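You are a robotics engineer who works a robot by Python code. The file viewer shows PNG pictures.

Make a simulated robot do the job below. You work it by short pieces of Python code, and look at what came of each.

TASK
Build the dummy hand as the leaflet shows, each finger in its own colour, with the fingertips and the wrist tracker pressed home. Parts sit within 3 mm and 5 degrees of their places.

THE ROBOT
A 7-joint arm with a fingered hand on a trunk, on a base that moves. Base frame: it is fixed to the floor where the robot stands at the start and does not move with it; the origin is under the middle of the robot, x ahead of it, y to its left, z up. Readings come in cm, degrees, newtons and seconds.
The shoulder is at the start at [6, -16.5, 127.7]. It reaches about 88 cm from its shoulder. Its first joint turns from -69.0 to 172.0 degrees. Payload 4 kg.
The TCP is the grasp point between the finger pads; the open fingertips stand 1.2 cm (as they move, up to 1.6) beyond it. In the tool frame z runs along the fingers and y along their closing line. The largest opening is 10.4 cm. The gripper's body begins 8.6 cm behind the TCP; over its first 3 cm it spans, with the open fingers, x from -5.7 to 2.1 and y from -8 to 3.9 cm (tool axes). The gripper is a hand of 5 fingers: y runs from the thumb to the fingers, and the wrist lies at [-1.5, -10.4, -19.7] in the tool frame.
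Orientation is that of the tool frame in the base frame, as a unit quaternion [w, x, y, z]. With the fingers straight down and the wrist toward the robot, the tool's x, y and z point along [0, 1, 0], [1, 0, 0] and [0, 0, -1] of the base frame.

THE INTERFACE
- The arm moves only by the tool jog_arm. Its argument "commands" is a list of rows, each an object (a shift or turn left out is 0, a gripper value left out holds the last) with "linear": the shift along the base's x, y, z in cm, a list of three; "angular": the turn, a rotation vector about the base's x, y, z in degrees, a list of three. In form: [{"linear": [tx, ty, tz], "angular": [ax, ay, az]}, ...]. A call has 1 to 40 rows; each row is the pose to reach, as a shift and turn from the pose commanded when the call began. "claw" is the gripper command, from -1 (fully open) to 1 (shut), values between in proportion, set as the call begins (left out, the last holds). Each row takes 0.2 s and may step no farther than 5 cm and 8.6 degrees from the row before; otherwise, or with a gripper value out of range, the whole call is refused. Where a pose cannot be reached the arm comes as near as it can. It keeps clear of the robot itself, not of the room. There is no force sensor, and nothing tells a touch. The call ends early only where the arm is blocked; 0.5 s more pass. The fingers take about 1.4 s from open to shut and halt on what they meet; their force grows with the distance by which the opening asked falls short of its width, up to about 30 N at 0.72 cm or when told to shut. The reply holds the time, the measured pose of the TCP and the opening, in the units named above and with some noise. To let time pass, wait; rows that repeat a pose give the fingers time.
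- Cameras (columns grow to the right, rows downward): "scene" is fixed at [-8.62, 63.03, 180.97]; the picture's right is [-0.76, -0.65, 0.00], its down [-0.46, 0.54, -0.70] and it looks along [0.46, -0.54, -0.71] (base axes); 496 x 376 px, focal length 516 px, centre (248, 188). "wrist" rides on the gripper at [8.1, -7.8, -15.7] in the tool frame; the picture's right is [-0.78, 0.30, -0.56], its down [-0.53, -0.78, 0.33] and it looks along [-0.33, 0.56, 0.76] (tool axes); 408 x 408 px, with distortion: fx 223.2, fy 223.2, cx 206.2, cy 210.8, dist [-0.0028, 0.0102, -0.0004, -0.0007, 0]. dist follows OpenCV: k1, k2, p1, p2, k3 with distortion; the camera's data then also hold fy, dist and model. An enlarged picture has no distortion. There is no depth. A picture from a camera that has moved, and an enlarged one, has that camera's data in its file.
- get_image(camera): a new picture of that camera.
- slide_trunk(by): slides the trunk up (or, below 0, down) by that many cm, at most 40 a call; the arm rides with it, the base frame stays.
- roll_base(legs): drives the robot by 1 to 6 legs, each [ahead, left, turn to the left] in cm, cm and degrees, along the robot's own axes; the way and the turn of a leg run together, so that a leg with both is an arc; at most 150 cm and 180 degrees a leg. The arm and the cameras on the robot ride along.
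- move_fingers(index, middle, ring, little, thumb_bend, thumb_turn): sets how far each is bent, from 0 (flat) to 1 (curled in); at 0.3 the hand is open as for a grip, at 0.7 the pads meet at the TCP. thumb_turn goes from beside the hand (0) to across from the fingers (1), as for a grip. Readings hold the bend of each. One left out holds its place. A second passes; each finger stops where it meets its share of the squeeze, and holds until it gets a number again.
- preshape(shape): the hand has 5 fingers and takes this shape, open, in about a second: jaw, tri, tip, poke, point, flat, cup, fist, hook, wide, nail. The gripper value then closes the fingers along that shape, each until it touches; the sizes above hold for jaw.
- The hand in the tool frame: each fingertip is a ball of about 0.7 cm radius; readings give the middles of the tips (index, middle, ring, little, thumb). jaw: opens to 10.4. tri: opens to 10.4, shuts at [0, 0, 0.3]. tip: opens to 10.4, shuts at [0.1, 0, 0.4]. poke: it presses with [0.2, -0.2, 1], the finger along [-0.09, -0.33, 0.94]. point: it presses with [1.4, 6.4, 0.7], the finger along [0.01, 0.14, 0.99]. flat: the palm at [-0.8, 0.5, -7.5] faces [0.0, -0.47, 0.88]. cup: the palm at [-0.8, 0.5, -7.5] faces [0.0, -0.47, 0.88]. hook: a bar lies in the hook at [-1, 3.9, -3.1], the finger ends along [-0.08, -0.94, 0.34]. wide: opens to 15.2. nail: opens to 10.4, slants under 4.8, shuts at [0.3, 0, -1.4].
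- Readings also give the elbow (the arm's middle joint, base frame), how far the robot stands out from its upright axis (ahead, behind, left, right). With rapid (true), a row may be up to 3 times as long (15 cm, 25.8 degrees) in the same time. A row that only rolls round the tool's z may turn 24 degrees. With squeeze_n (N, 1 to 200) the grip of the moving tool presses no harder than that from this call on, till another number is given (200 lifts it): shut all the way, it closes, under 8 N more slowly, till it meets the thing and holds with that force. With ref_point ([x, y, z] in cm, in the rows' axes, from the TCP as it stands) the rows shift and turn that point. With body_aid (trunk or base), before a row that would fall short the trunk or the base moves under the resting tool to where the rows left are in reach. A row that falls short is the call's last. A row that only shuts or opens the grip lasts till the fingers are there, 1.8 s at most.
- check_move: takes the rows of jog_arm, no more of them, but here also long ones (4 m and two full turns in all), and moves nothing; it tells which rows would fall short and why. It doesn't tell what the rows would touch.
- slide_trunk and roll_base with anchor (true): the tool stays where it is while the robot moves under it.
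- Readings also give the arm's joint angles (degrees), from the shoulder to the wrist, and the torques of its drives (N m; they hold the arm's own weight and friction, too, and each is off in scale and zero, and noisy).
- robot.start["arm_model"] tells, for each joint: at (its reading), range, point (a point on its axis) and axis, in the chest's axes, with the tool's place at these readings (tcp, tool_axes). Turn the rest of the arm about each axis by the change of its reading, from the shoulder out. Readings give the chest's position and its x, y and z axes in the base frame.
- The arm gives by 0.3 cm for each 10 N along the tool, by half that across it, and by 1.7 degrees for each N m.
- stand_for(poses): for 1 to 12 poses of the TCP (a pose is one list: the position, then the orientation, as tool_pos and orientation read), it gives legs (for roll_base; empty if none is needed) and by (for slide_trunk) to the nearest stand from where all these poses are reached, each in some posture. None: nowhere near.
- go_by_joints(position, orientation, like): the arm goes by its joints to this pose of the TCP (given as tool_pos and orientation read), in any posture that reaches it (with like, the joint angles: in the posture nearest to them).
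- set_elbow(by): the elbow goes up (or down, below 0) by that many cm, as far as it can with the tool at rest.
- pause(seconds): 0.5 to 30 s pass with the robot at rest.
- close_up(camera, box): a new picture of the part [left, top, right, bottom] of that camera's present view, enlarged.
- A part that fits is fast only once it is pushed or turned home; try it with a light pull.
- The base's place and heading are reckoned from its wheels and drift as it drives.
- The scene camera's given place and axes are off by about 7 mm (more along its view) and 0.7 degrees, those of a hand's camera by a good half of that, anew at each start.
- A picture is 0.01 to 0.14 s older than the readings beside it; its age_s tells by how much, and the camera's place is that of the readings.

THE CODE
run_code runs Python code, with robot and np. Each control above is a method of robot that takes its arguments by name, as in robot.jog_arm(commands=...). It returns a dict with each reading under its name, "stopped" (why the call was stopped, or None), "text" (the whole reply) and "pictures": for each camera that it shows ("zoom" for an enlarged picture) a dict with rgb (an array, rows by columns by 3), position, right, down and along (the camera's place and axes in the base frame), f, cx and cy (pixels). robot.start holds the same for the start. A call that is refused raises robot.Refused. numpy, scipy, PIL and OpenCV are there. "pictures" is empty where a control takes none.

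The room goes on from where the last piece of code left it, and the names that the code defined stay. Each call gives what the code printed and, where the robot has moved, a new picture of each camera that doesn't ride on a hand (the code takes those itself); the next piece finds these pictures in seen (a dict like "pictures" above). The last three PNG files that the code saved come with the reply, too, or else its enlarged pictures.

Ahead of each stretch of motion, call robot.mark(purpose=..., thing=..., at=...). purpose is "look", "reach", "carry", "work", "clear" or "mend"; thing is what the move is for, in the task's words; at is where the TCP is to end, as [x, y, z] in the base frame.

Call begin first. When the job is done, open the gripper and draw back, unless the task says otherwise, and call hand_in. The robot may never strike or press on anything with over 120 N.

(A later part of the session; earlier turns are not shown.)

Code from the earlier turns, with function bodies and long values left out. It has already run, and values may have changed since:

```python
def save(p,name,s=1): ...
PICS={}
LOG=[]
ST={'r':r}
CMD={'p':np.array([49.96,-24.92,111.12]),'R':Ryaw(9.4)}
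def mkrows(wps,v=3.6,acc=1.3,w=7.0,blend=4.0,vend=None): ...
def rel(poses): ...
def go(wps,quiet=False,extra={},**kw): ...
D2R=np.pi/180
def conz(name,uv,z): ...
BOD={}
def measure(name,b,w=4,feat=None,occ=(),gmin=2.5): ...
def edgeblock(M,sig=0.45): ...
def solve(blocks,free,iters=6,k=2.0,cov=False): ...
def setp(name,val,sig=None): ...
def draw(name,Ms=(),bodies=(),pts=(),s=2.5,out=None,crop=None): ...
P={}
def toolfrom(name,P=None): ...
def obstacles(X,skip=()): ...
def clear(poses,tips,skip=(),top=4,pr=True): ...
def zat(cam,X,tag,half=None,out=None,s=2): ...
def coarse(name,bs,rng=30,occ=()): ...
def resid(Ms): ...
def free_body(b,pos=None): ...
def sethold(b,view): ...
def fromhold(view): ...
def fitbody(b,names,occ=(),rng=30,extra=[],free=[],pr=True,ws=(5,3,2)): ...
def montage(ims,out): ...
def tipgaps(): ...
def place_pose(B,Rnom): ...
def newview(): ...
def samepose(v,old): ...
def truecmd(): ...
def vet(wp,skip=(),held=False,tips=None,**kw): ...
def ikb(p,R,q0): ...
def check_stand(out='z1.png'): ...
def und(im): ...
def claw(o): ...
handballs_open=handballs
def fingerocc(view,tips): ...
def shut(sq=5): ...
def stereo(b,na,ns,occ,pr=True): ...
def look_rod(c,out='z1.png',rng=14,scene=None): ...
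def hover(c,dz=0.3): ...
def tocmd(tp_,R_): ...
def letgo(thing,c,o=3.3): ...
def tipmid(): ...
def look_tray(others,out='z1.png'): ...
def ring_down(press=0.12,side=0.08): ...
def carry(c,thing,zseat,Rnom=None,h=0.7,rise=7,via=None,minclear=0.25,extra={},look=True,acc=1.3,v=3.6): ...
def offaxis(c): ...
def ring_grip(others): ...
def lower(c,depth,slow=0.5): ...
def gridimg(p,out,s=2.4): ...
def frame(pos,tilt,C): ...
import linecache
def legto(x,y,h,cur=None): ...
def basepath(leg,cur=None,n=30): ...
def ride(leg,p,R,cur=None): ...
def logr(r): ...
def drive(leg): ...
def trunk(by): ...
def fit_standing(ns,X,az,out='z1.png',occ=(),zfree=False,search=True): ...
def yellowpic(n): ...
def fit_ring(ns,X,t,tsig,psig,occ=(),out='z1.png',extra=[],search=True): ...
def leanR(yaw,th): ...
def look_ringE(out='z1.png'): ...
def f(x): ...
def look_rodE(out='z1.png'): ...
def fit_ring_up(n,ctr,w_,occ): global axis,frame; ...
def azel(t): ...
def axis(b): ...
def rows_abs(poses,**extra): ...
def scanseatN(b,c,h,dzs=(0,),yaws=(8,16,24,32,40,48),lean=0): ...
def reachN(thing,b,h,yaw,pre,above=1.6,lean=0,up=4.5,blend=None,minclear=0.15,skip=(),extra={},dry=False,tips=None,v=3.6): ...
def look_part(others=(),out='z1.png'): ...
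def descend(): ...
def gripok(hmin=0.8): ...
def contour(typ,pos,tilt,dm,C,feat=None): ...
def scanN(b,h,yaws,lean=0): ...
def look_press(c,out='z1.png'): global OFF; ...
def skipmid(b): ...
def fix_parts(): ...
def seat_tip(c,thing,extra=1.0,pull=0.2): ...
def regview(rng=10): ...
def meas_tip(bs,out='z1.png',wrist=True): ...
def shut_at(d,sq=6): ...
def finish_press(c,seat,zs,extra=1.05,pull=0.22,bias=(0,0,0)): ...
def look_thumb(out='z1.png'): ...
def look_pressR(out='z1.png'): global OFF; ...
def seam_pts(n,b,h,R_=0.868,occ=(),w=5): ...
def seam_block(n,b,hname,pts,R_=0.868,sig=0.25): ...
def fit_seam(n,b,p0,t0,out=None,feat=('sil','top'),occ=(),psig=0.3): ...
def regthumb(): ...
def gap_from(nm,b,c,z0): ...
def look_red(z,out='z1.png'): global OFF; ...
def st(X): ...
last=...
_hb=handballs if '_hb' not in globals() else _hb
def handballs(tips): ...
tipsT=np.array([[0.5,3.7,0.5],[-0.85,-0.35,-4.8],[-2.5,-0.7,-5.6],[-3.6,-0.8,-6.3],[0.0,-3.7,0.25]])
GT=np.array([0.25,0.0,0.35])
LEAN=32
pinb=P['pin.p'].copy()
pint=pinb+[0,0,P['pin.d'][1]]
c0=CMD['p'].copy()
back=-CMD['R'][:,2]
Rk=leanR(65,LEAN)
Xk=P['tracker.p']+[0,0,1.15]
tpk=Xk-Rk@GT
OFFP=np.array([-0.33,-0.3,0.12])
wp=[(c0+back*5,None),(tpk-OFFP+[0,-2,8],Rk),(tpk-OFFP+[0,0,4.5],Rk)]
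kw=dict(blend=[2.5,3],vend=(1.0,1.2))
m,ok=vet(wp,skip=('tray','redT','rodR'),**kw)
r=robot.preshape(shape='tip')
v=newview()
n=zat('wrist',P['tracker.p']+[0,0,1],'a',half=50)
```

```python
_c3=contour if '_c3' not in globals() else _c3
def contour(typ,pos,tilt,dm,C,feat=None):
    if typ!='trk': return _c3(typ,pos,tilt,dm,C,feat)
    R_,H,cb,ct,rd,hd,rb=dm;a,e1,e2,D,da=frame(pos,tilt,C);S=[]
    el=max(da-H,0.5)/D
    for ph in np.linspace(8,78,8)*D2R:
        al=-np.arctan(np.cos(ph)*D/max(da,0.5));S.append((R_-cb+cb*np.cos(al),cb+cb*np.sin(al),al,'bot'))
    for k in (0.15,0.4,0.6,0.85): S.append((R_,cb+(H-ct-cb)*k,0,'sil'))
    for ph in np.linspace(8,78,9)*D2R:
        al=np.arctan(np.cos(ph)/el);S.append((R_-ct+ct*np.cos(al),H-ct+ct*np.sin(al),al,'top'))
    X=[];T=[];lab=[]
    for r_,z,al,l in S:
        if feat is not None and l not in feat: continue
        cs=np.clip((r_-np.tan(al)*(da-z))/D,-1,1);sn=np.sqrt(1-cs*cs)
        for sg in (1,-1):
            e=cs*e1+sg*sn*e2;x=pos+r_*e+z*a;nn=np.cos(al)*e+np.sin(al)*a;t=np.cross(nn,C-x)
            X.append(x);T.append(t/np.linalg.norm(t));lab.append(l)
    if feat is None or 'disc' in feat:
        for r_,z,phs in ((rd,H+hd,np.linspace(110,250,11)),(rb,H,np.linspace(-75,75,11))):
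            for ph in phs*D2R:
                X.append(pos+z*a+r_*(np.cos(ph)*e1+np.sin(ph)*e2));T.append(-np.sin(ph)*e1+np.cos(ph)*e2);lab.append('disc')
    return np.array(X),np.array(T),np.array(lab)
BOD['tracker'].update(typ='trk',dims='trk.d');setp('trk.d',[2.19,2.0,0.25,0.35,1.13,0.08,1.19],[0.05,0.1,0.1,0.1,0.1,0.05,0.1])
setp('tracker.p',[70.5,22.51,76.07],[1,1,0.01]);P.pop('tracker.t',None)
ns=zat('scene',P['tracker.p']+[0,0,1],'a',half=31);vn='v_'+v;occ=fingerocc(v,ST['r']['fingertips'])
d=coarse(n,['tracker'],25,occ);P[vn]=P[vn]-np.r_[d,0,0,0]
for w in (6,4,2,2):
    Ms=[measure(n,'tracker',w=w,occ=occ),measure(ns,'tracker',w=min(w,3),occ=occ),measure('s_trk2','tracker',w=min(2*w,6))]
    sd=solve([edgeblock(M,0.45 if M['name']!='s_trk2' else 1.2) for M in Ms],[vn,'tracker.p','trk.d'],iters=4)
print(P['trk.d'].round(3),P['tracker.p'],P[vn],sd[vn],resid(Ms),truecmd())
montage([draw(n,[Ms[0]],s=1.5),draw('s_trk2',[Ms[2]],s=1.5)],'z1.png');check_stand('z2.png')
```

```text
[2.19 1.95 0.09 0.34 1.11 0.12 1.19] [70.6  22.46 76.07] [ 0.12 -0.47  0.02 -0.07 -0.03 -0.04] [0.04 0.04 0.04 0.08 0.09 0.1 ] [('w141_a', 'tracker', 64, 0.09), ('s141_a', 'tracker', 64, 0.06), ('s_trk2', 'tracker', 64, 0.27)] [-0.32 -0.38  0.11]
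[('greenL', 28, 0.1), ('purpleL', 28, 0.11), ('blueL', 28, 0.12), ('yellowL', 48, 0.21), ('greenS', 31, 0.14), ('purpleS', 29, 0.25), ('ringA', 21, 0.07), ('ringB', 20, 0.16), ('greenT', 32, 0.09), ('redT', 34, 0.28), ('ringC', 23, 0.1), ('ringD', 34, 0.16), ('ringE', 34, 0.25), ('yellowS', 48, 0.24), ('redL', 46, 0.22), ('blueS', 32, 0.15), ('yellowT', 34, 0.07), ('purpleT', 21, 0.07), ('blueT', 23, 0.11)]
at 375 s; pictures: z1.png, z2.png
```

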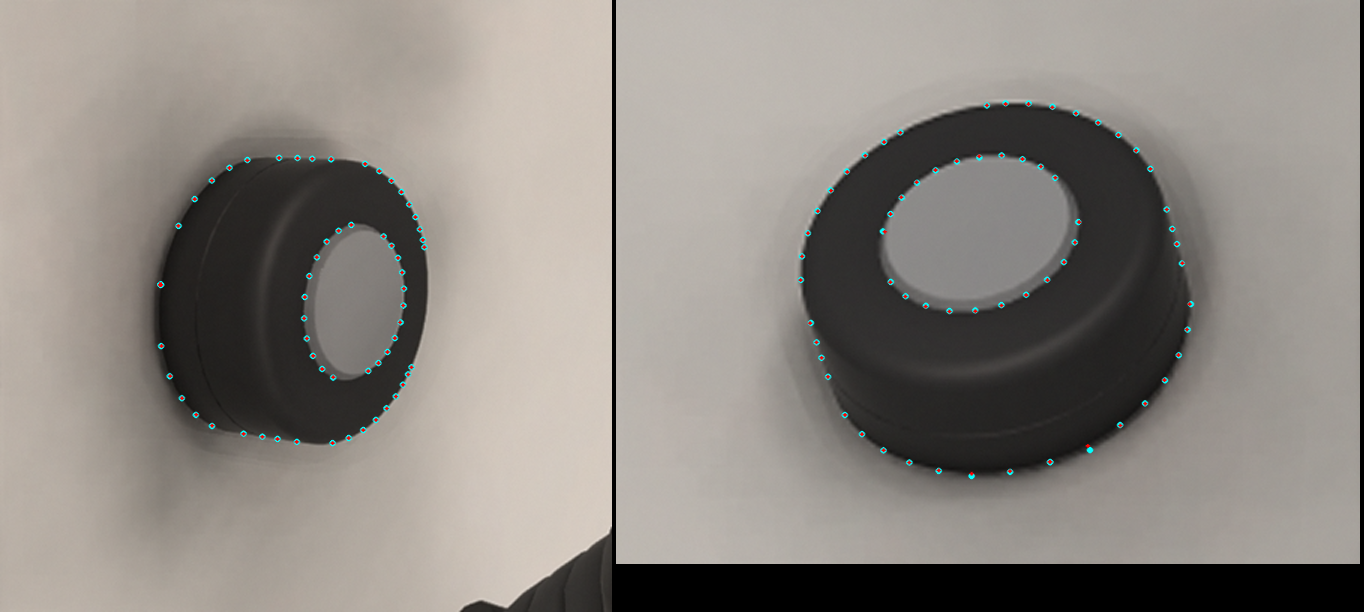

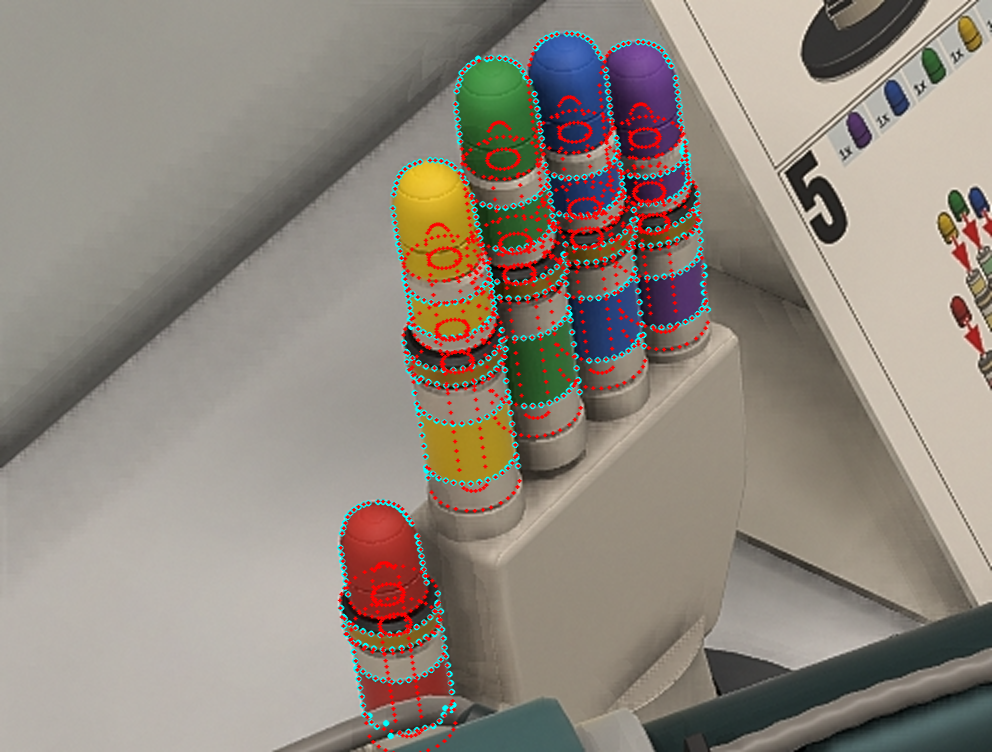

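```python
setp('trk.d',P['trk.d'].copy(),0.005);setp('tracker.p',P['tracker.p'].copy(),[0.03,0.03,0.01])
a,Rt=toolfrom(n,P);GT=np.array([0.08,0.0,0.35]);Xk=P['tracker.p']+[0,0,1.35]
d=Xk-(a+Rt@GT);print(d)
go([(CMD['p']+d*[1,1,0.4],None),(CMD['p']+d,None)],v=1.2,acc=0.6,blend=1,vend=(0.8,0.4),extra={'claw':claw(5.7)})
OFF=np.array([-0.32,-0.38,0.11])
def look_trk(out='z1.png'):
    v=newview();vn='v_'+v;occ=fingerocc(v,ST['r']['fingertips']);n=zat('wrist',P['tracker.p']+[0,0,1],'a',half=60)
    d=coarse(n,['tracker'],15,occ);P[vn]=P[vn]-np.r_[d,0,0,0]
    for w in (4,2,2):
        M=measure(n,'tracker',w=w,occ=occ);sd=solve([edgeblock(M)],[vn],iters=3)
    a,Rt=toolfrom(n,P);t=np.array(ST['r']['fingertips'])
    print(resid([M]),'true-cmd',truecmd(),'tips - tracker base',[(a+Rt@t[i]-P['tracker.p']).round(2) for i in (0,4)],'mid',a+Rt@tipmid()-P['tracker.p'])
    if out: draw(n,[M],s=1.8,out=out)
    return a,Rt
a,Rt=look_trk()
```

```text
[-0.04  0.09 -4.38]
t 376.5 rows 7 pos [70.56, 23.13, 77.81] err [-0.26  0.24  0.16] rerr [0.69 0.1  0.07] q [39.0, 21.7, -67.5, 76.6, 10.8, -40.4, 2.4] trunk [-77.1, 13.9] 
   tips [[0.01, 3.53, 0.49], [-0.84, -0.39, -4.68], [-2.56, -0.68, -5.46], [-3.61, -0.8, -6.27], [-0.02, -3.53, 0.27]] [0.48, 0.93, 0.95, 0.96, 0.48, 1.0]
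[('w142_a', 'tracker', 64, 0.17)] true-cmd [-0.33 -0.36  0.15] tips - tracker base [array([1.6 , 3.17, 1.33]), array([-1.45, -3.2 ,  1.47])] mid [ 0.07 -0.01  1.4 ]
at 376 s; pictures: scene, z1.png
```

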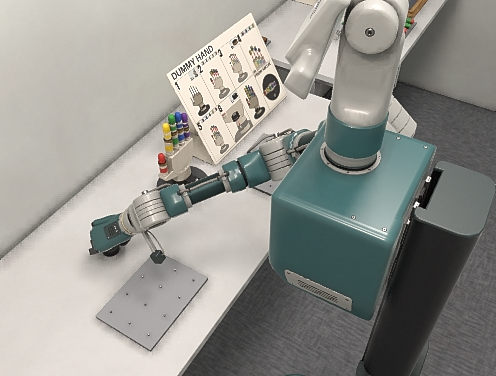

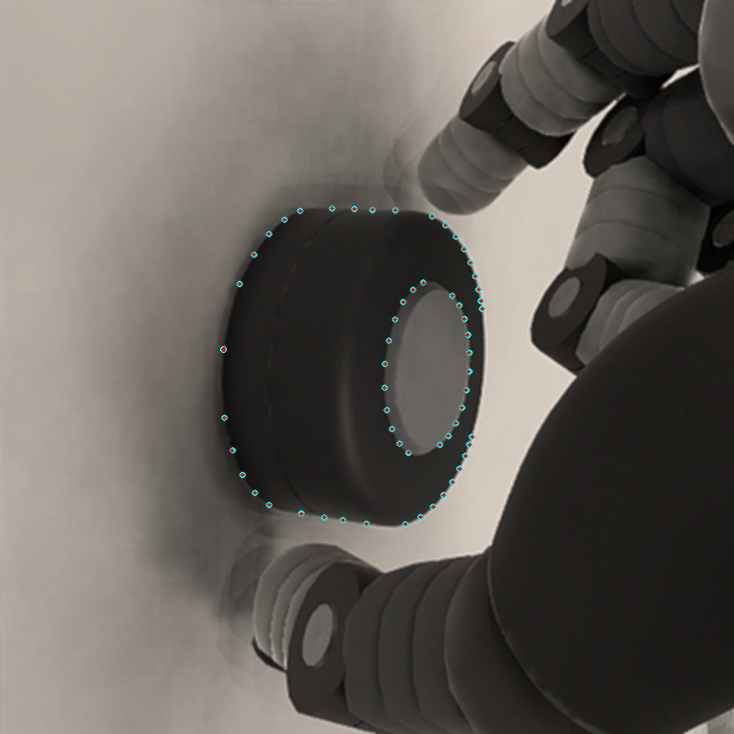

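```python
shut_at(np.array([-0.05,0.0,-0.22]),sq=8)
def look_trk_held(out='z1.png',same=True):
    old=ST['view'];v=newview()
    if same: samepose(v,old);free_body('tracker')
    else: fromhold(v)
    occ=fingerocc(v,ST['r']['fingertips']);n=zat('wrist',P['tracker.p']+[0,0,1],'a',half=60)
    Ms=fitbody('tracker',[n],occ,rng=20);sethold('tracker',v);tipgaps()
    b,p,ax=ST['hold'];dd=tipmid()-p;print('pinch mid off the axis',dd-ax*(dd@ax))
    if out: draw(n,Ms,s=1.8,out=out)
look_trk_held()
```

```text
t 377.8 open 3.75 pos [70.38, 22.98, 77.48] [-0.04, 2.44, 0.46] [-0.78, -0.42, -5.0] [-0.01, -2.88, 0.33]
tracker [70.53 22.29 76.13] tilt [0.18 0.35] sd [0.02 0.   0.01] [0.15 0.14] [('w143_a', 'tracker', 59, 0.27)]
in tool: base [ 0.6  -0.19  1.33] axis [-0.526, 0.016, -0.851]
  finger 0 height 1.12 radial 2.61  finger 1 height 6.1 radial 2.17  finger 4 height 1.13 radial 2.71
pinch mid off the axis [-0.04 -0.05  0.02]
at 378 s; pictures: scene, z1.png
```

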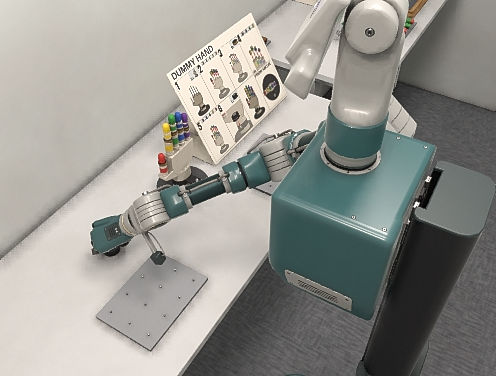

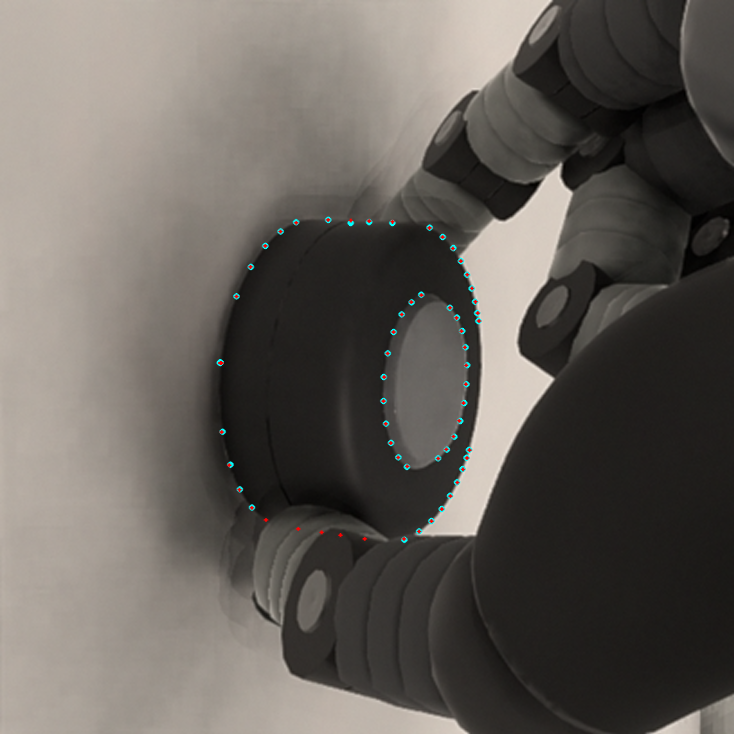

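```python
OFF=np.array([-0.4,-0.15,0.1]);Rn=leanR(95,LEAN);ST['Rnom']=Rn
tp,Rp=place_pose(pint+[0,0,1.0],Rn);c0=CMD['p'].copy();print(tp)
wp=[(c0+[0,0,5],None),(np.array([62.5,7,86.5]),leanR(80,LEAN)),(tp-OFF+[-1.5,0.5,2.2],Rp),(tp-OFF,Rp)]
kw=dict(blend=[3,5,1.8],vend=(1.2,0.5),acc=0.8,v=3.0)
poses=mkrows(wp,**kw);fine=[(p_+OFF,R_) for p_,R_ in poses]
L=clear(fine,ST['r']['fingertips'],skip=('tracker','tray'),top=5)
b,p,ax=ST['hold'];best={}
for p_,R_ in fine:
    cen=p_+R_@p;Xs=np.array([cen+[2.19*np.cos(t_),2.19*np.sin(t_),h_] for t_ in np.linspace(0,6.28,16) for h_ in (0,2)])
    for k,dd in obstacles(Xs,('tracker','tray')).items(): best[k]=min(best.get(k,99),round(float(dd.min()),2))
print(sorted(best.items(),key=lambda kv:kv[1])[:4])
t=robot.check_move(commands=rel(poses))['text'].split('\n')[0];print(len(poses),t)
assert L[0][1][0]>0.8 and min(best.values())>0.5 and t.startswith('every')
robot.mark(purpose='carry',thing='wrist tracker',at=[float(x) for x in tp-[0,0,1.8]])
go(wp,**kw)
v=newview();fromhold(v);n=zat('wrist',pint+[0,0,0.8],'a',half=60);save(PICS[n],'z1.png',2);save(PICS[v+'_full'],'z2.png',2)
ns=zat('scene',pint+[0,0,0.8],'a',half=25,out='z3.png')
```

```text
[66.79 -5.77 84.36]
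clear [('dummy', (1.94, 'little')), ('knuckle', (2.24, 'little')), ('wristcyl', (2.26, 'index')), ('greenL', (2.82, 'little')), ('yellowL', (3.01, 'little'))]
[('wristcyl', 0.4), ('dummy', 1.58), ('knuckle', 2.01), ('thumbledge', 3.54)]
18 every row is in reach
Traceback (most recent call last):
  File "code221", line 13, in <module>
    assert L[0][1][0]>0.8 and min(best.values())>0.5 and t.startswith('every')
           ^^^^^^^^^^^^^^^^^^^^^^^^^^^^^^^^^^^^^^^^^^^^^^^^^^^^^^^^^^^^^^^^^^^
AssertionError
at 378 s; pictures: scene
```

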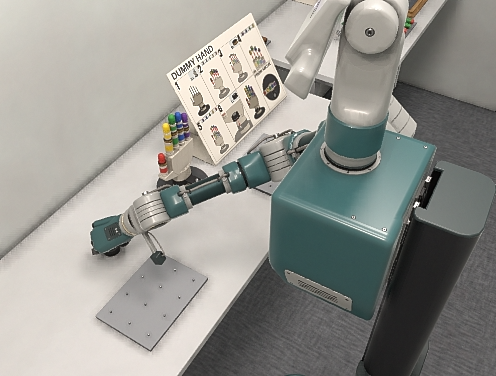

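```python
robot.mark(purpose='carry',thing='wrist tracker',at=[float(x) for x in tp-[0,0,1.8]])
go(wp,**kw)
v=newview();fromhold(v);n=zat('wrist',pint+[0,0,0.8],'a',half=60);save(PICS[n],'z1.png',2);save(PICS[v+'_full'],'z2.png',2)
ns=zat('scene',pint+[0,0,0.8],'a',half=25,out='z3.png')
```

```text
t 381.9 rows 18 pos [66.89, -5.54, 84.06] err [-0.3   0.08 -0.2 ] rerr [0.34 0.55 0.14] q [47.6, 67.8, -79.6, 87.8, 127.5, -26.2, -114.6] trunk [-77.1, 13.9] 
   tips [[-0.04, 2.44, 0.46], [-0.8, -0.27, -5.92], [-2.5, -0.51, -6.59], [-3.77, -0.61, -7.08], [-0.01, -2.88, 0.33]] [0.56, 1.0, 1.0, 1.0, 0.54, 1.0]
at 382 s; pictures: scene, z1.png, z2.png, z3.png
```

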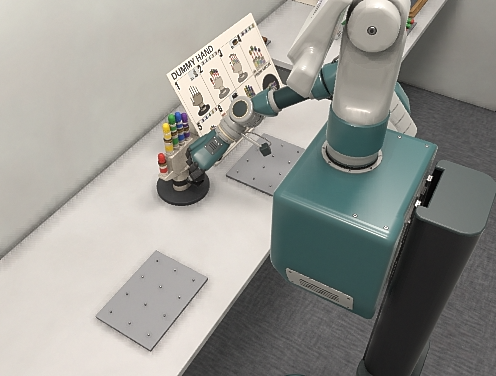

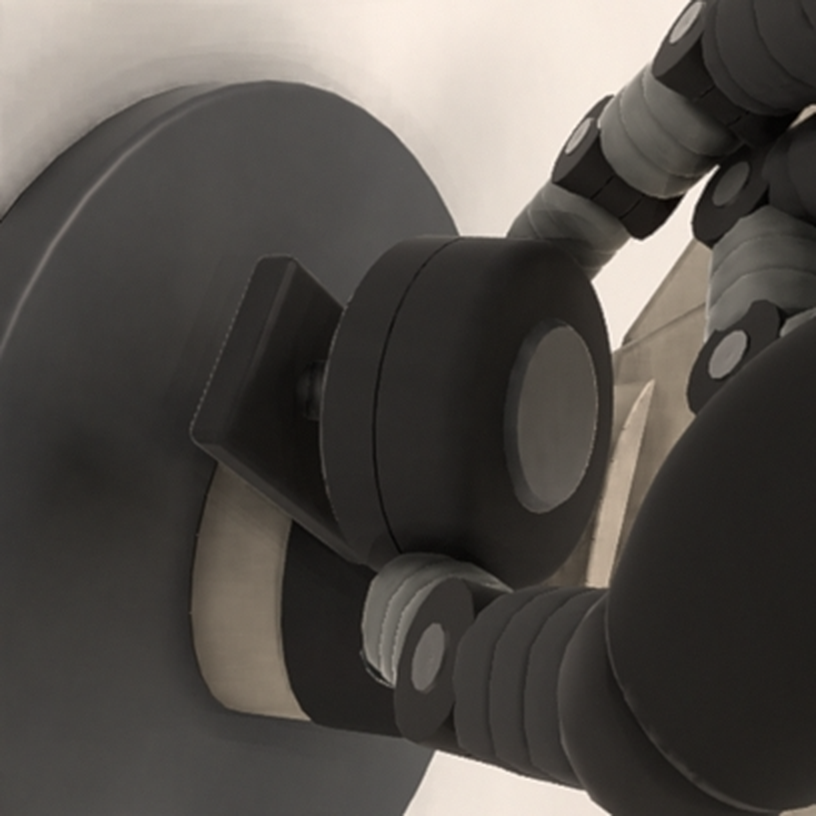

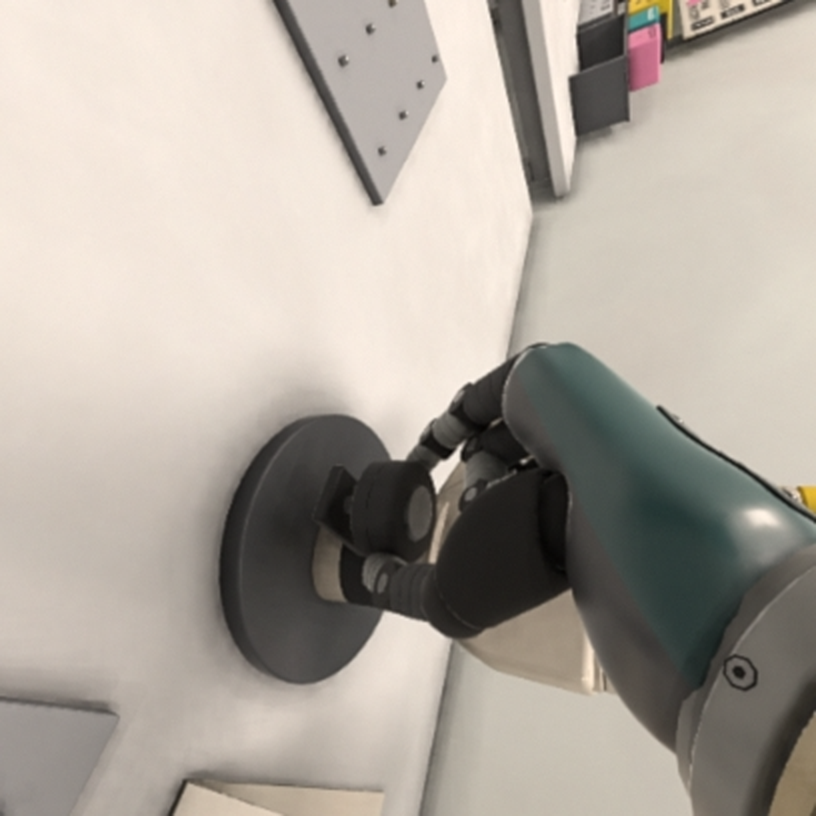

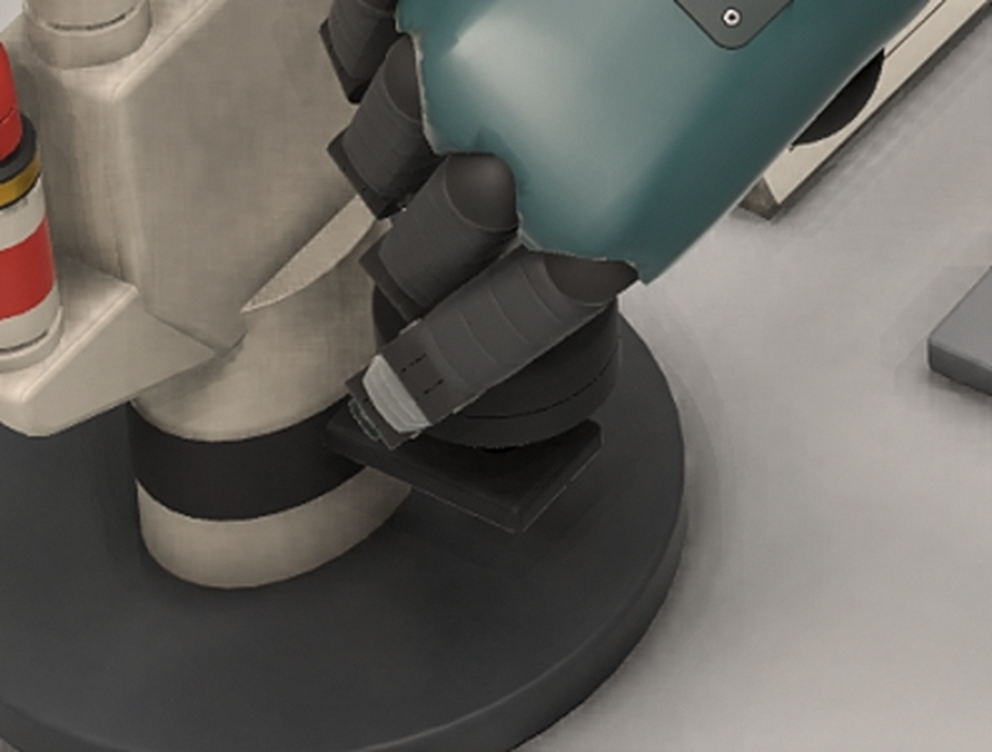

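```python
def zavg(cam,X,tag,half,k=5,gain=True):
    ims=[]
    for i in range(k):
        n=zat(cam,X,tag,half=half);ims.append(PICS[n]['rgb'].astype(float))
        if i==0: first=PICS[n]
    m=np.mean(ims,0);m=255*(m/255)**0.5 if gain else m
    first['rgb']=m.clip(0,255).astype('uint8');first.pop('img',None);PICS[n]=first;return n
def look_pin(out='z1.png',pin=True):
    b='tracker';v=newview();vn='v_'+v;fromhold(v);t=ST['r']['fingertips'];occ=fingerocc(v,t)
    cen=P[b+'.p']+axis(b)*1.0;tocc=[(cen-[0,0,0.2],cen+[0,0,0.2],2.45)]
    nf=zavg('wrist',P['foot.p']+[-1,0,1.5],'f',85,k=3);na=zavg('wrist',pint+[0,0,0.6],'a',52);ns=zavg('scene',pint+[0,0,0.6],'a',31)
    wocc=[(np.r_[P['foot.p'][:2],77],np.r_[P['foot.p'][:2],92],3.0)]
    d=coarse(nf,['foot'],16,occ+tocc+wocc,sig=0.12);P[vn]=P[vn]-np.r_[d,0,0,0]
    for w in (4,2.5,2):
        Mf=[measure(nf,'foot',w=w,occ=occ+tocc+wocc)]+([measure(na,'pin',w=w,feat=('sil','bot'),gmin=0.4,occ=occ+[(cen,cen+[0,0,0.3],2.3)])] if pin else [])
        Mf=[M for M in Mf if (M['wt']>0).sum()>2];sd=solve([edgeblock(M,0.35) for M in Mf],[vn],iters=3)
    print(vn,P[vn],sd[vn],resid(Mf))
    fromhold(v);Ms=fitbody(b,[na],occ,pr=False,rng=20);p1=P[b+'.p'].copy();print('wrist only',p1-pint,P[b+'.t'],resid(Ms))
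    for w in (4,2.5,2):
        Ms=[measure(na,b,w=2,occ=occ,gmin=0.6),measure(ns,b,w=w,occ=occ,feat=('sil','bot'),gmin=0.6)]
        sd=solve([edgeblock(Ms[0],0.6),edgeblock(Ms[1],0.4)],[b+'.p',b+'.t'],iters=3)
    print('both',P[b+'.p']-pint,P[b+'.t'],sd[b+'.p'],resid(Ms));sethold(b,v);tipgaps()
    print('true-cmd',truecmd(),'GAP %.2f'%(P[b+'.p'][2]-pinb[2]),ST['r']['joint torques'])
    if out: montage([draw(na,[Ms[0]]+[M for M in Mf if M['name']==na],s=1.6),draw(ns,[Ms[1]],s=2.6,crop=(330,230,980,880))],out)
    return nf,Mf
nf,Mf=look_pin();draw(nf,[Mf[0]],s=1.6,out='z2.png')
```

```text
v_w145 [-0.2  -0.37  0.1   0.02 -0.08  0.03] [0.02 0.02 0.02 0.06 0.05 0.07] [('w145_f', 'foot', 38, 0.26), ('w145_a', 'pin', 8, 0.11)]
wrist only [ 0.04 -0.04  0.88] [ 0.14 -0.57] [('w145_a', 'tracker', 59, 0.41)]
both [-0.05 -0.1   0.93] [ 0.59 -0.67] [0.01 0.01 0.01] [('w145_a', 'tracker', 59, 0.52), ('s145_a', 'tracker', 19, 0.45)]
in tool: base [ 0.64 -0.19  1.33] axis [-0.528, 0.011, -0.849]
  finger 0 height 1.13 radial 2.62  finger 1 height 6.92 radial 2.6  finger 4 height 1.16 radial 2.7
true-cmd [-0.4  -0.26  0.06] GAP 1.74 [10.4, 8.18, 5.91, 2.15, 0.51, 0.26, -0.04]
at 382 s; pictures: z1.png, z2.png
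```

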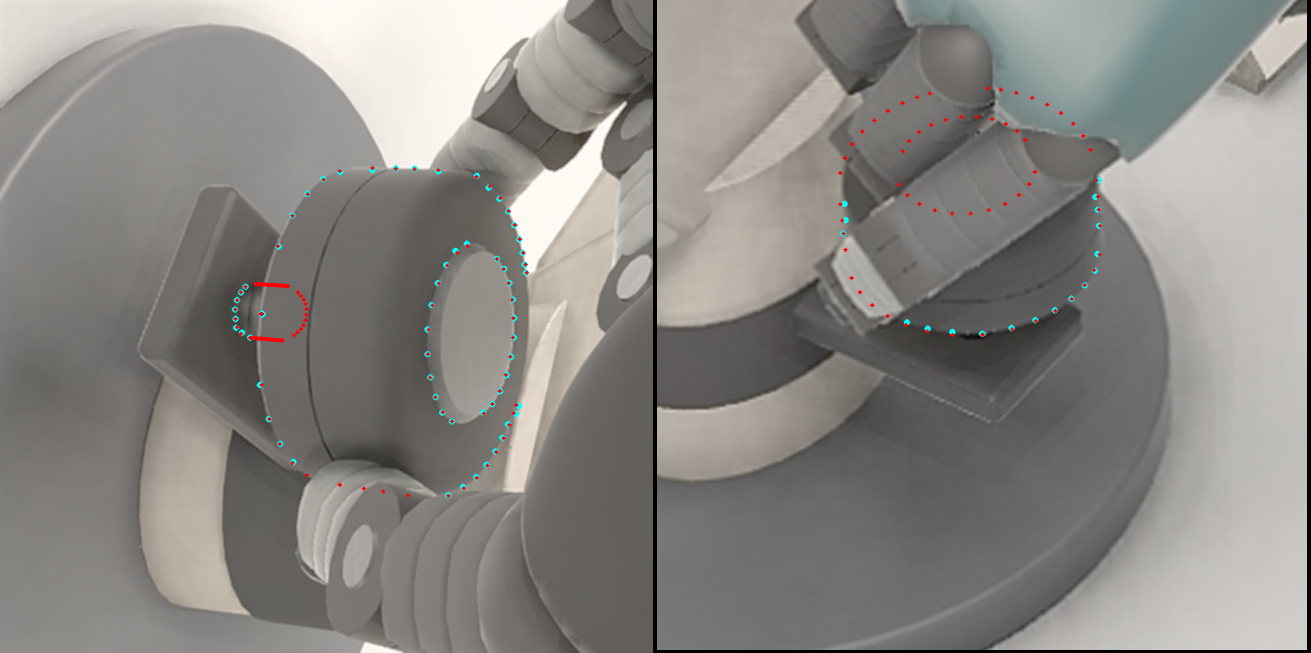

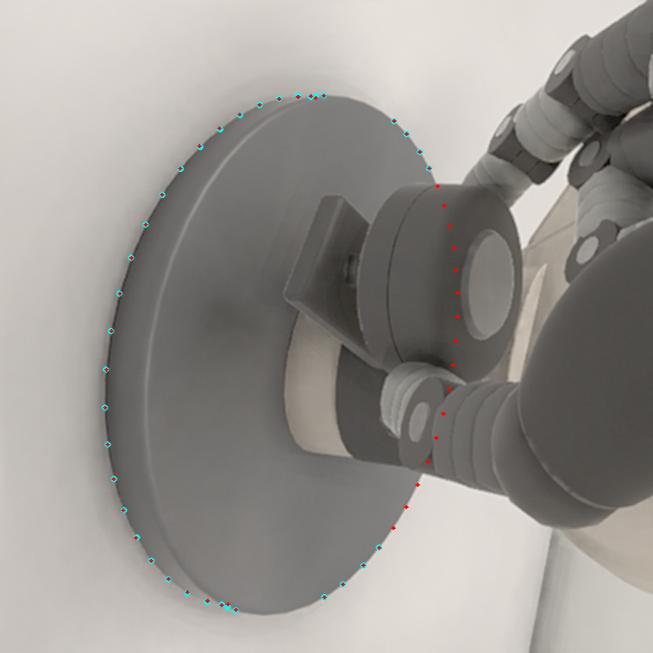

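```python
P['rodT.p']=P['pin.p'].copy();P['rodT.d']=P['pin.d'].copy();TYP=np.array([-0.40,-0.24,0.06]);OFF=TYP.copy()
c='T';dep=0.81
lower(c,0.42);seat=CMD['p']-[0,0,dep-0.42]
def look_pinP(out='z1.png'):
    global OFF
    keep=OFF.copy();OFF=np.array([OFF[0],OFF[1],ST['r']['tool_pos'][2]-CMD['p'][2]+0.15]);look_pin(out,pin=False);OFF=keep
    print('err',np.array(ST['r']['tool_pos'])-CMD['p'])
look_pinP()
```

```text
t 383.7 open 3.72 [-0.04, 2.44, 0.46] [-0.01, -2.88, 0.33]
v_w146 [-0.17 -0.29  0.15  0.   -0.05 -0.01] [0.02 0.04 0.03 0.06 0.07 0.1 ] [('w146_f', 'foot', 37, 0.25)]
wrist only [-0.04 -0.01 -0.32] [-0.71  0.4 ] [('w146_a', 'tracker', 59, 0.41)]
both [ 0.01  0.02 -0.34] [-0.93  0.21] [0.01 0.01 0.  ] [('w146_a', 'tracker', 59, 0.51), ('s146_a', 'tracker', 19, 0.35)]
in tool: base [ 0.62 -0.18  1.35] axis [-0.517, 0.017, -0.856]
  finger 0 height 1.14 radial 2.61  finger 1 height 6.95 radial 2.55  finger 4 height 1.15 radial 2.72
true-cmd [-0.43 -0.25  0.14] GAP 0.47 [10.17, 8.1, 5.85, 1.98, 0.54, 0.26, -0.09]
err [-0.29  0.02  0.12]
at 384 s; pictures: scene, z1.png
```

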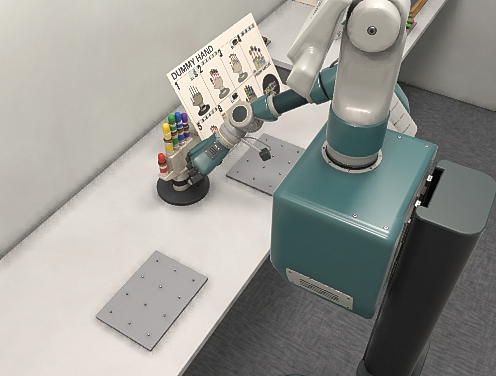

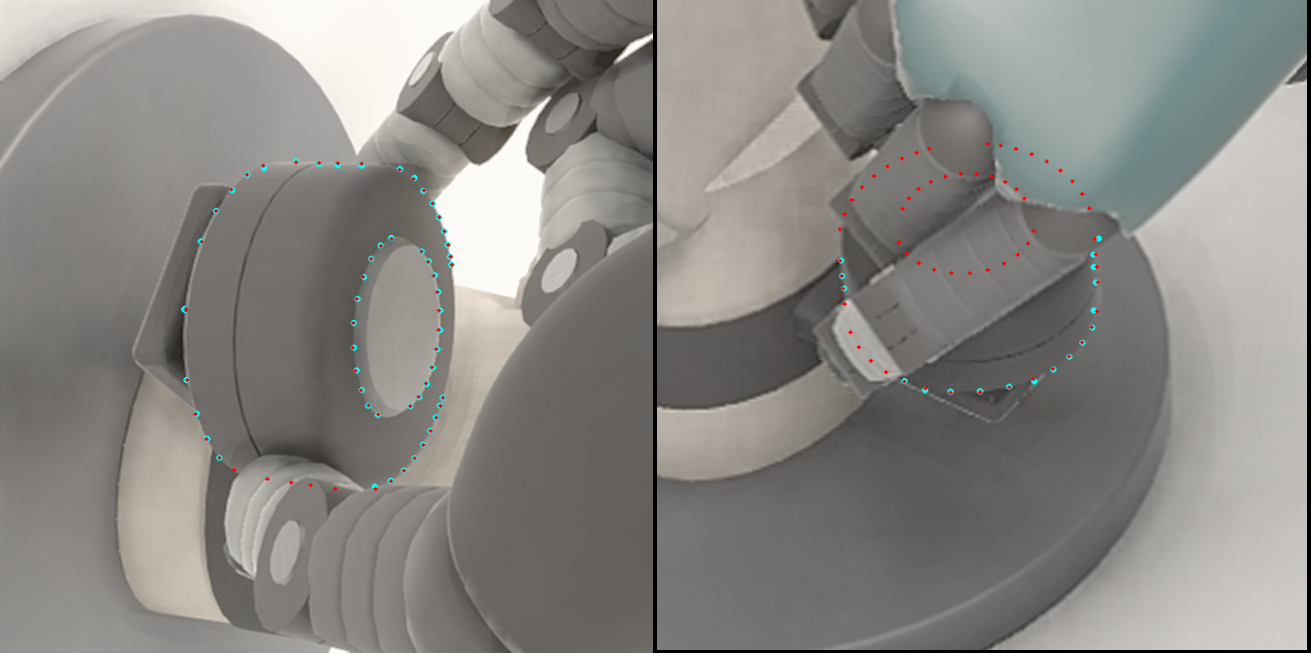

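```python
seat=CMD['p']-[0,0,0.45];robot.mark(purpose='work',thing='wrist tracker',at=[float(x) for x in seat+OFF])
rows_abs([(seat+[0,0,z],CMD['R']) for z in (0.4,0.25,0.05,-0.2,-0.45,-0.65)],squeeze_n=16)
look_pinP()
```

```text
t 385.0 open 3.45 pos [66.88, -5.33, 82.45] [-0.08, 2.42, 0.38] [-0.8, -0.27, -5.92] [-0.18, -2.79, 0.36]
v_w147 [-0.1  -0.29  0.1  -0.07 -0.01 -0.01] [0.02 0.04 0.03 0.06 0.07 0.1 ] [('w147_f', 'foot', 36, 0.24)]
wrist only [-0.07 -0.03 -0.69] [0.2  0.24] [('w147_a', 'tracker', 59, 0.48)]
both [ 0.02  0.03 -0.73] [-0.18  0.02] [0.01 0.01 0.  ] [('w147_a', 'tracker', 59, 0.63), ('s147_a', 'tracker', 19, 0.06)]
in tool: base [ 0.51 -0.19  1.23] axis [-0.534, 0.016, -0.845]
  finger 0 height 1.08 radial 2.6  finger 1 height 6.74 radial 2.72  finger 4 height 1.07 radial 2.62
true-cmd [-0.46 -0.23  0.69] GAP 0.08 [6.19, 5.73, 1.63, 1.22, 0.1, -0.45, 0.04]
err [-0.34  0.18  0.65]
at 385 s; pictures: scene, z1.png
```

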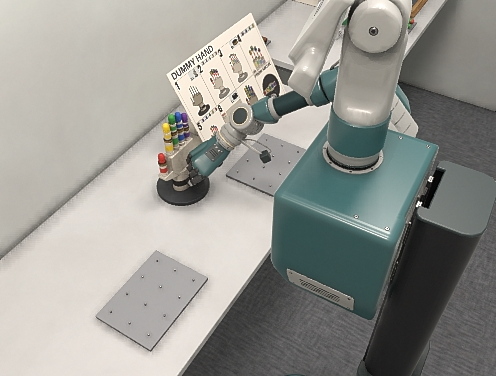

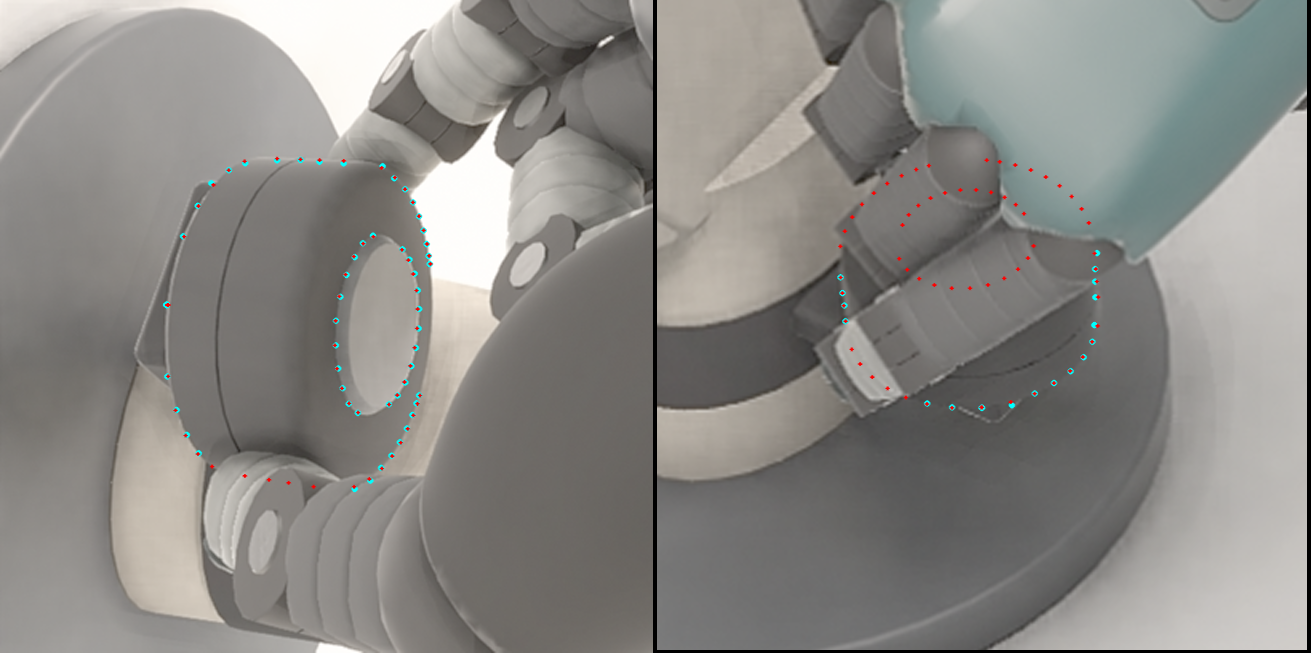

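```python
rows_abs([(seat+[0,0,z],CMD['R']) for z in (-0.9,-1.15,-1.25,-1.25)])
look_pinP()
```

```text
t 385.9 open 3.48 pos [66.99, -5.45, 82.23] [-0.08, 2.42, 0.38] [-0.8, -0.27, -5.92] [-0.2, -2.82, 0.33]
v_w148 [-0.1  -0.3   0.24 -0.06 -0.05 -0.01] [0.02 0.04 0.03 0.06 0.07 0.1 ] [('w148_f', 'foot', 36, 0.22)]
wrist only [-0.05 -0.02 -0.68] [-0.25  0.46] [('w148_a', 'tracker', 53, 0.5)]
both [ 0.02  0.02 -0.72] [-0.56  0.33] [0.01 0.01 0.  ] [('w148_a', 'tracker', 53, 0.53), ('s148_a', 'tracker', 18, 0.06)]
in tool: base [ 0.43 -0.2   1.13] axis [-0.533, 0.023, -0.846]
  finger 0 height 0.96 radial 2.59  finger 1 height 6.61 radial 2.73  finger 4 height 0.95 radial 2.65
true-cmd [-0.48 -0.23  1.18] GAP 0.10 [2.0, 6.02, -0.71, -0.46, -0.24, -0.55, -0.01]
err [-0.23  0.06  1.03]
at 386 s; pictures: scene, z1.png
```

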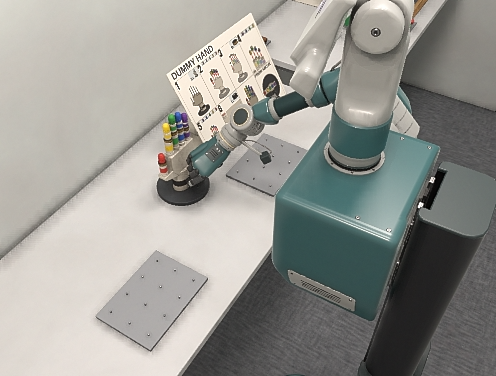

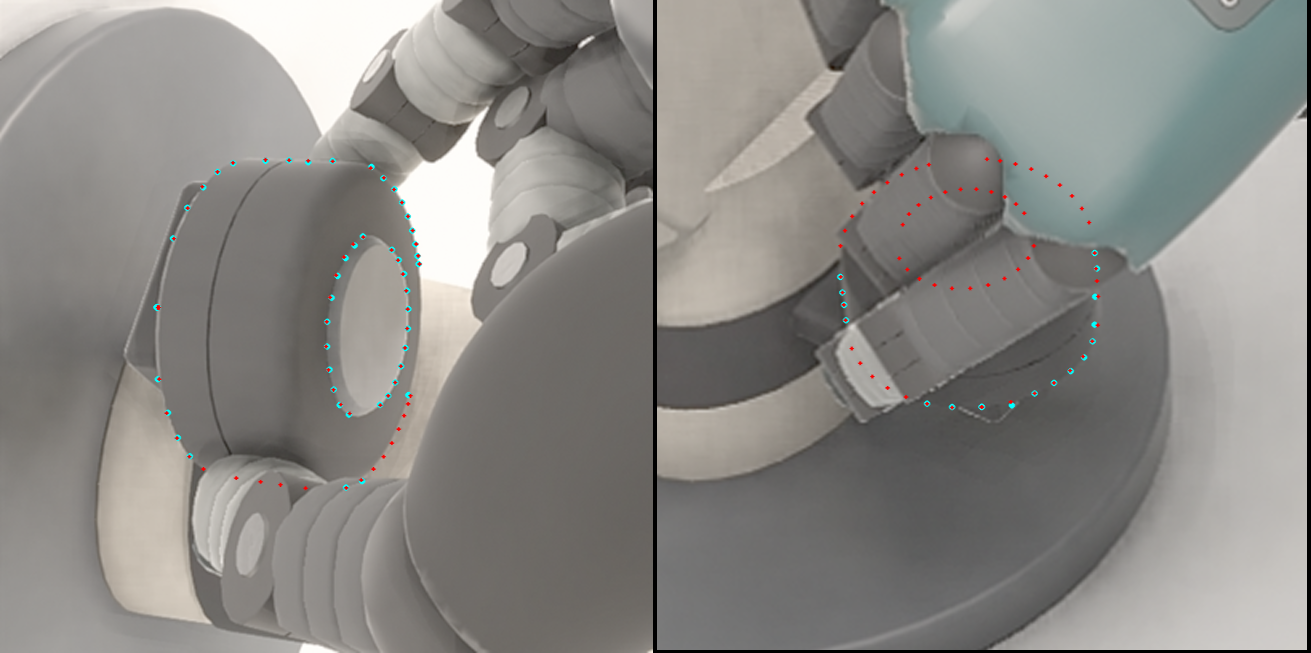

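```python
rows_abs([(seat+[0,0,z],CMD['R']) for z in (-0.8,-0.35,-0.05,0.12)])
look_pinP()
```

```text
t 386.9 open 3.42 pos [66.86, -5.42, 82.49] [-0.08, 2.42, 0.38] [-0.8, -0.27, -5.92] [-0.26, -2.86, 0.35]
v_w149 [-0.05 -0.2   0.11 -0.05 -0.06 -0.  ] [0.02 0.04 0.03 0.06 0.07 0.1 ] [('w149_f', 'foot', 36, 0.24)]
wrist only [-0.07 -0.02 -0.68] [0.3  0.21] [('w149_a', 'tracker', 60, 0.37)]
both [ 0.02  0.03 -0.73] [-0.09  0.01] [0.01 0.01 0.01] [('w149_a', 'tracker', 59, 0.55), ('s149_a', 'tracker', 17, 0.14)]
in tool: base [ 0.54 -0.18  1.34] axis [-0.529, 0.014, -0.848]
  finger 0 height 1.18 radial 2.59  finger 1 height 6.87 radial 2.71  finger 4 height 1.23 radial 2.7
true-cmd [-0.48 -0.24  0.04] GAP 0.08 [10.08, 9.04, 5.07, 2.67, 0.49, -0.27, 0.03]
err [-0.36  0.09 -0.08]
at 387 s; pictures: scene, z1.png
```

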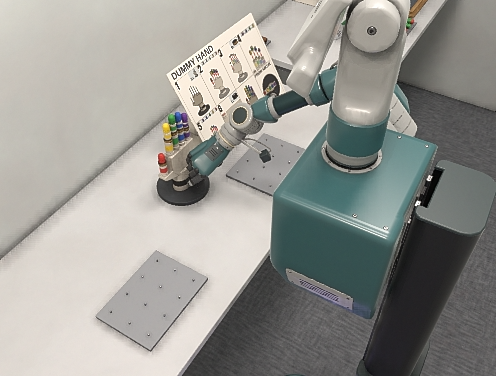

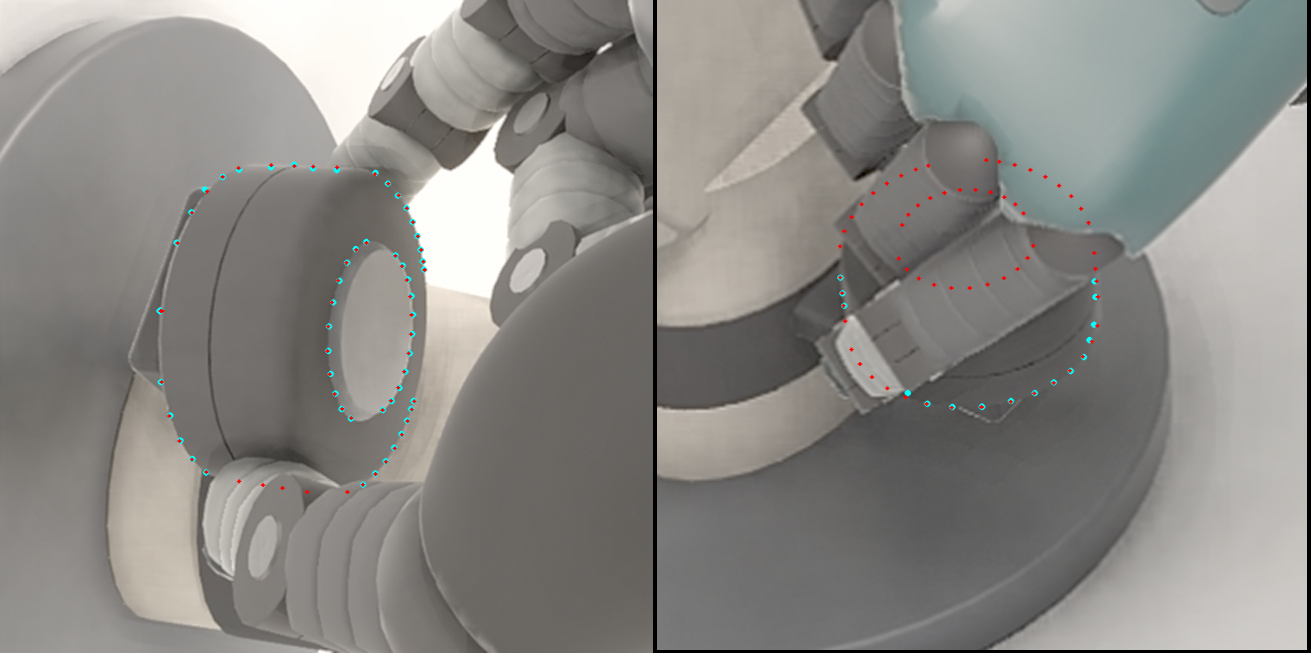

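```python
rows_abs([(seat+[0,0,z],CMD['R']) for z in (0.25,0.36)])
look_pinP()
```

```text
t 387.7 open 3.38 pos [66.97, -5.31, 82.58] [-0.2, 2.29, 0.42] [-0.8, -0.27, -5.92] [-0.12, -2.8, 0.39]
v_w150 [-0.05 -0.38  0.15 -0.05 -0.04 -0.01] [0.02 0.04 0.03 0.06 0.06 0.1 ] [('w150_f', 'foot', 38, 0.25)]
wrist only [-0.02  0.   -0.71] [0.06 0.06] [('w150_a', 'tracker', 57, 0.42)]
both [ 0.03  0.03 -0.74] [-0.18 -0.08] [0.01 0.01 0.01] [('w150_a', 'tracker', 57, 0.53), ('s150_a', 'tracker', 18, 0.15)]
in tool: base [ 0.58 -0.2   1.42] axis [-0.527, 0.012, -0.85]
  finger 0 height 1.29 radial 2.48  finger 1 height 6.97 radial 2.7  finger 4 height 1.21 radial 2.62
true-cmd [-0.48 -0.23 -0.12] GAP 0.08 [12.16, 9.51, 6.63, 3.66, 0.76, 0.06, 0.02]
err [-0.25  0.2  -0.23]
at 388 s; pictures: scene, z1.png
```

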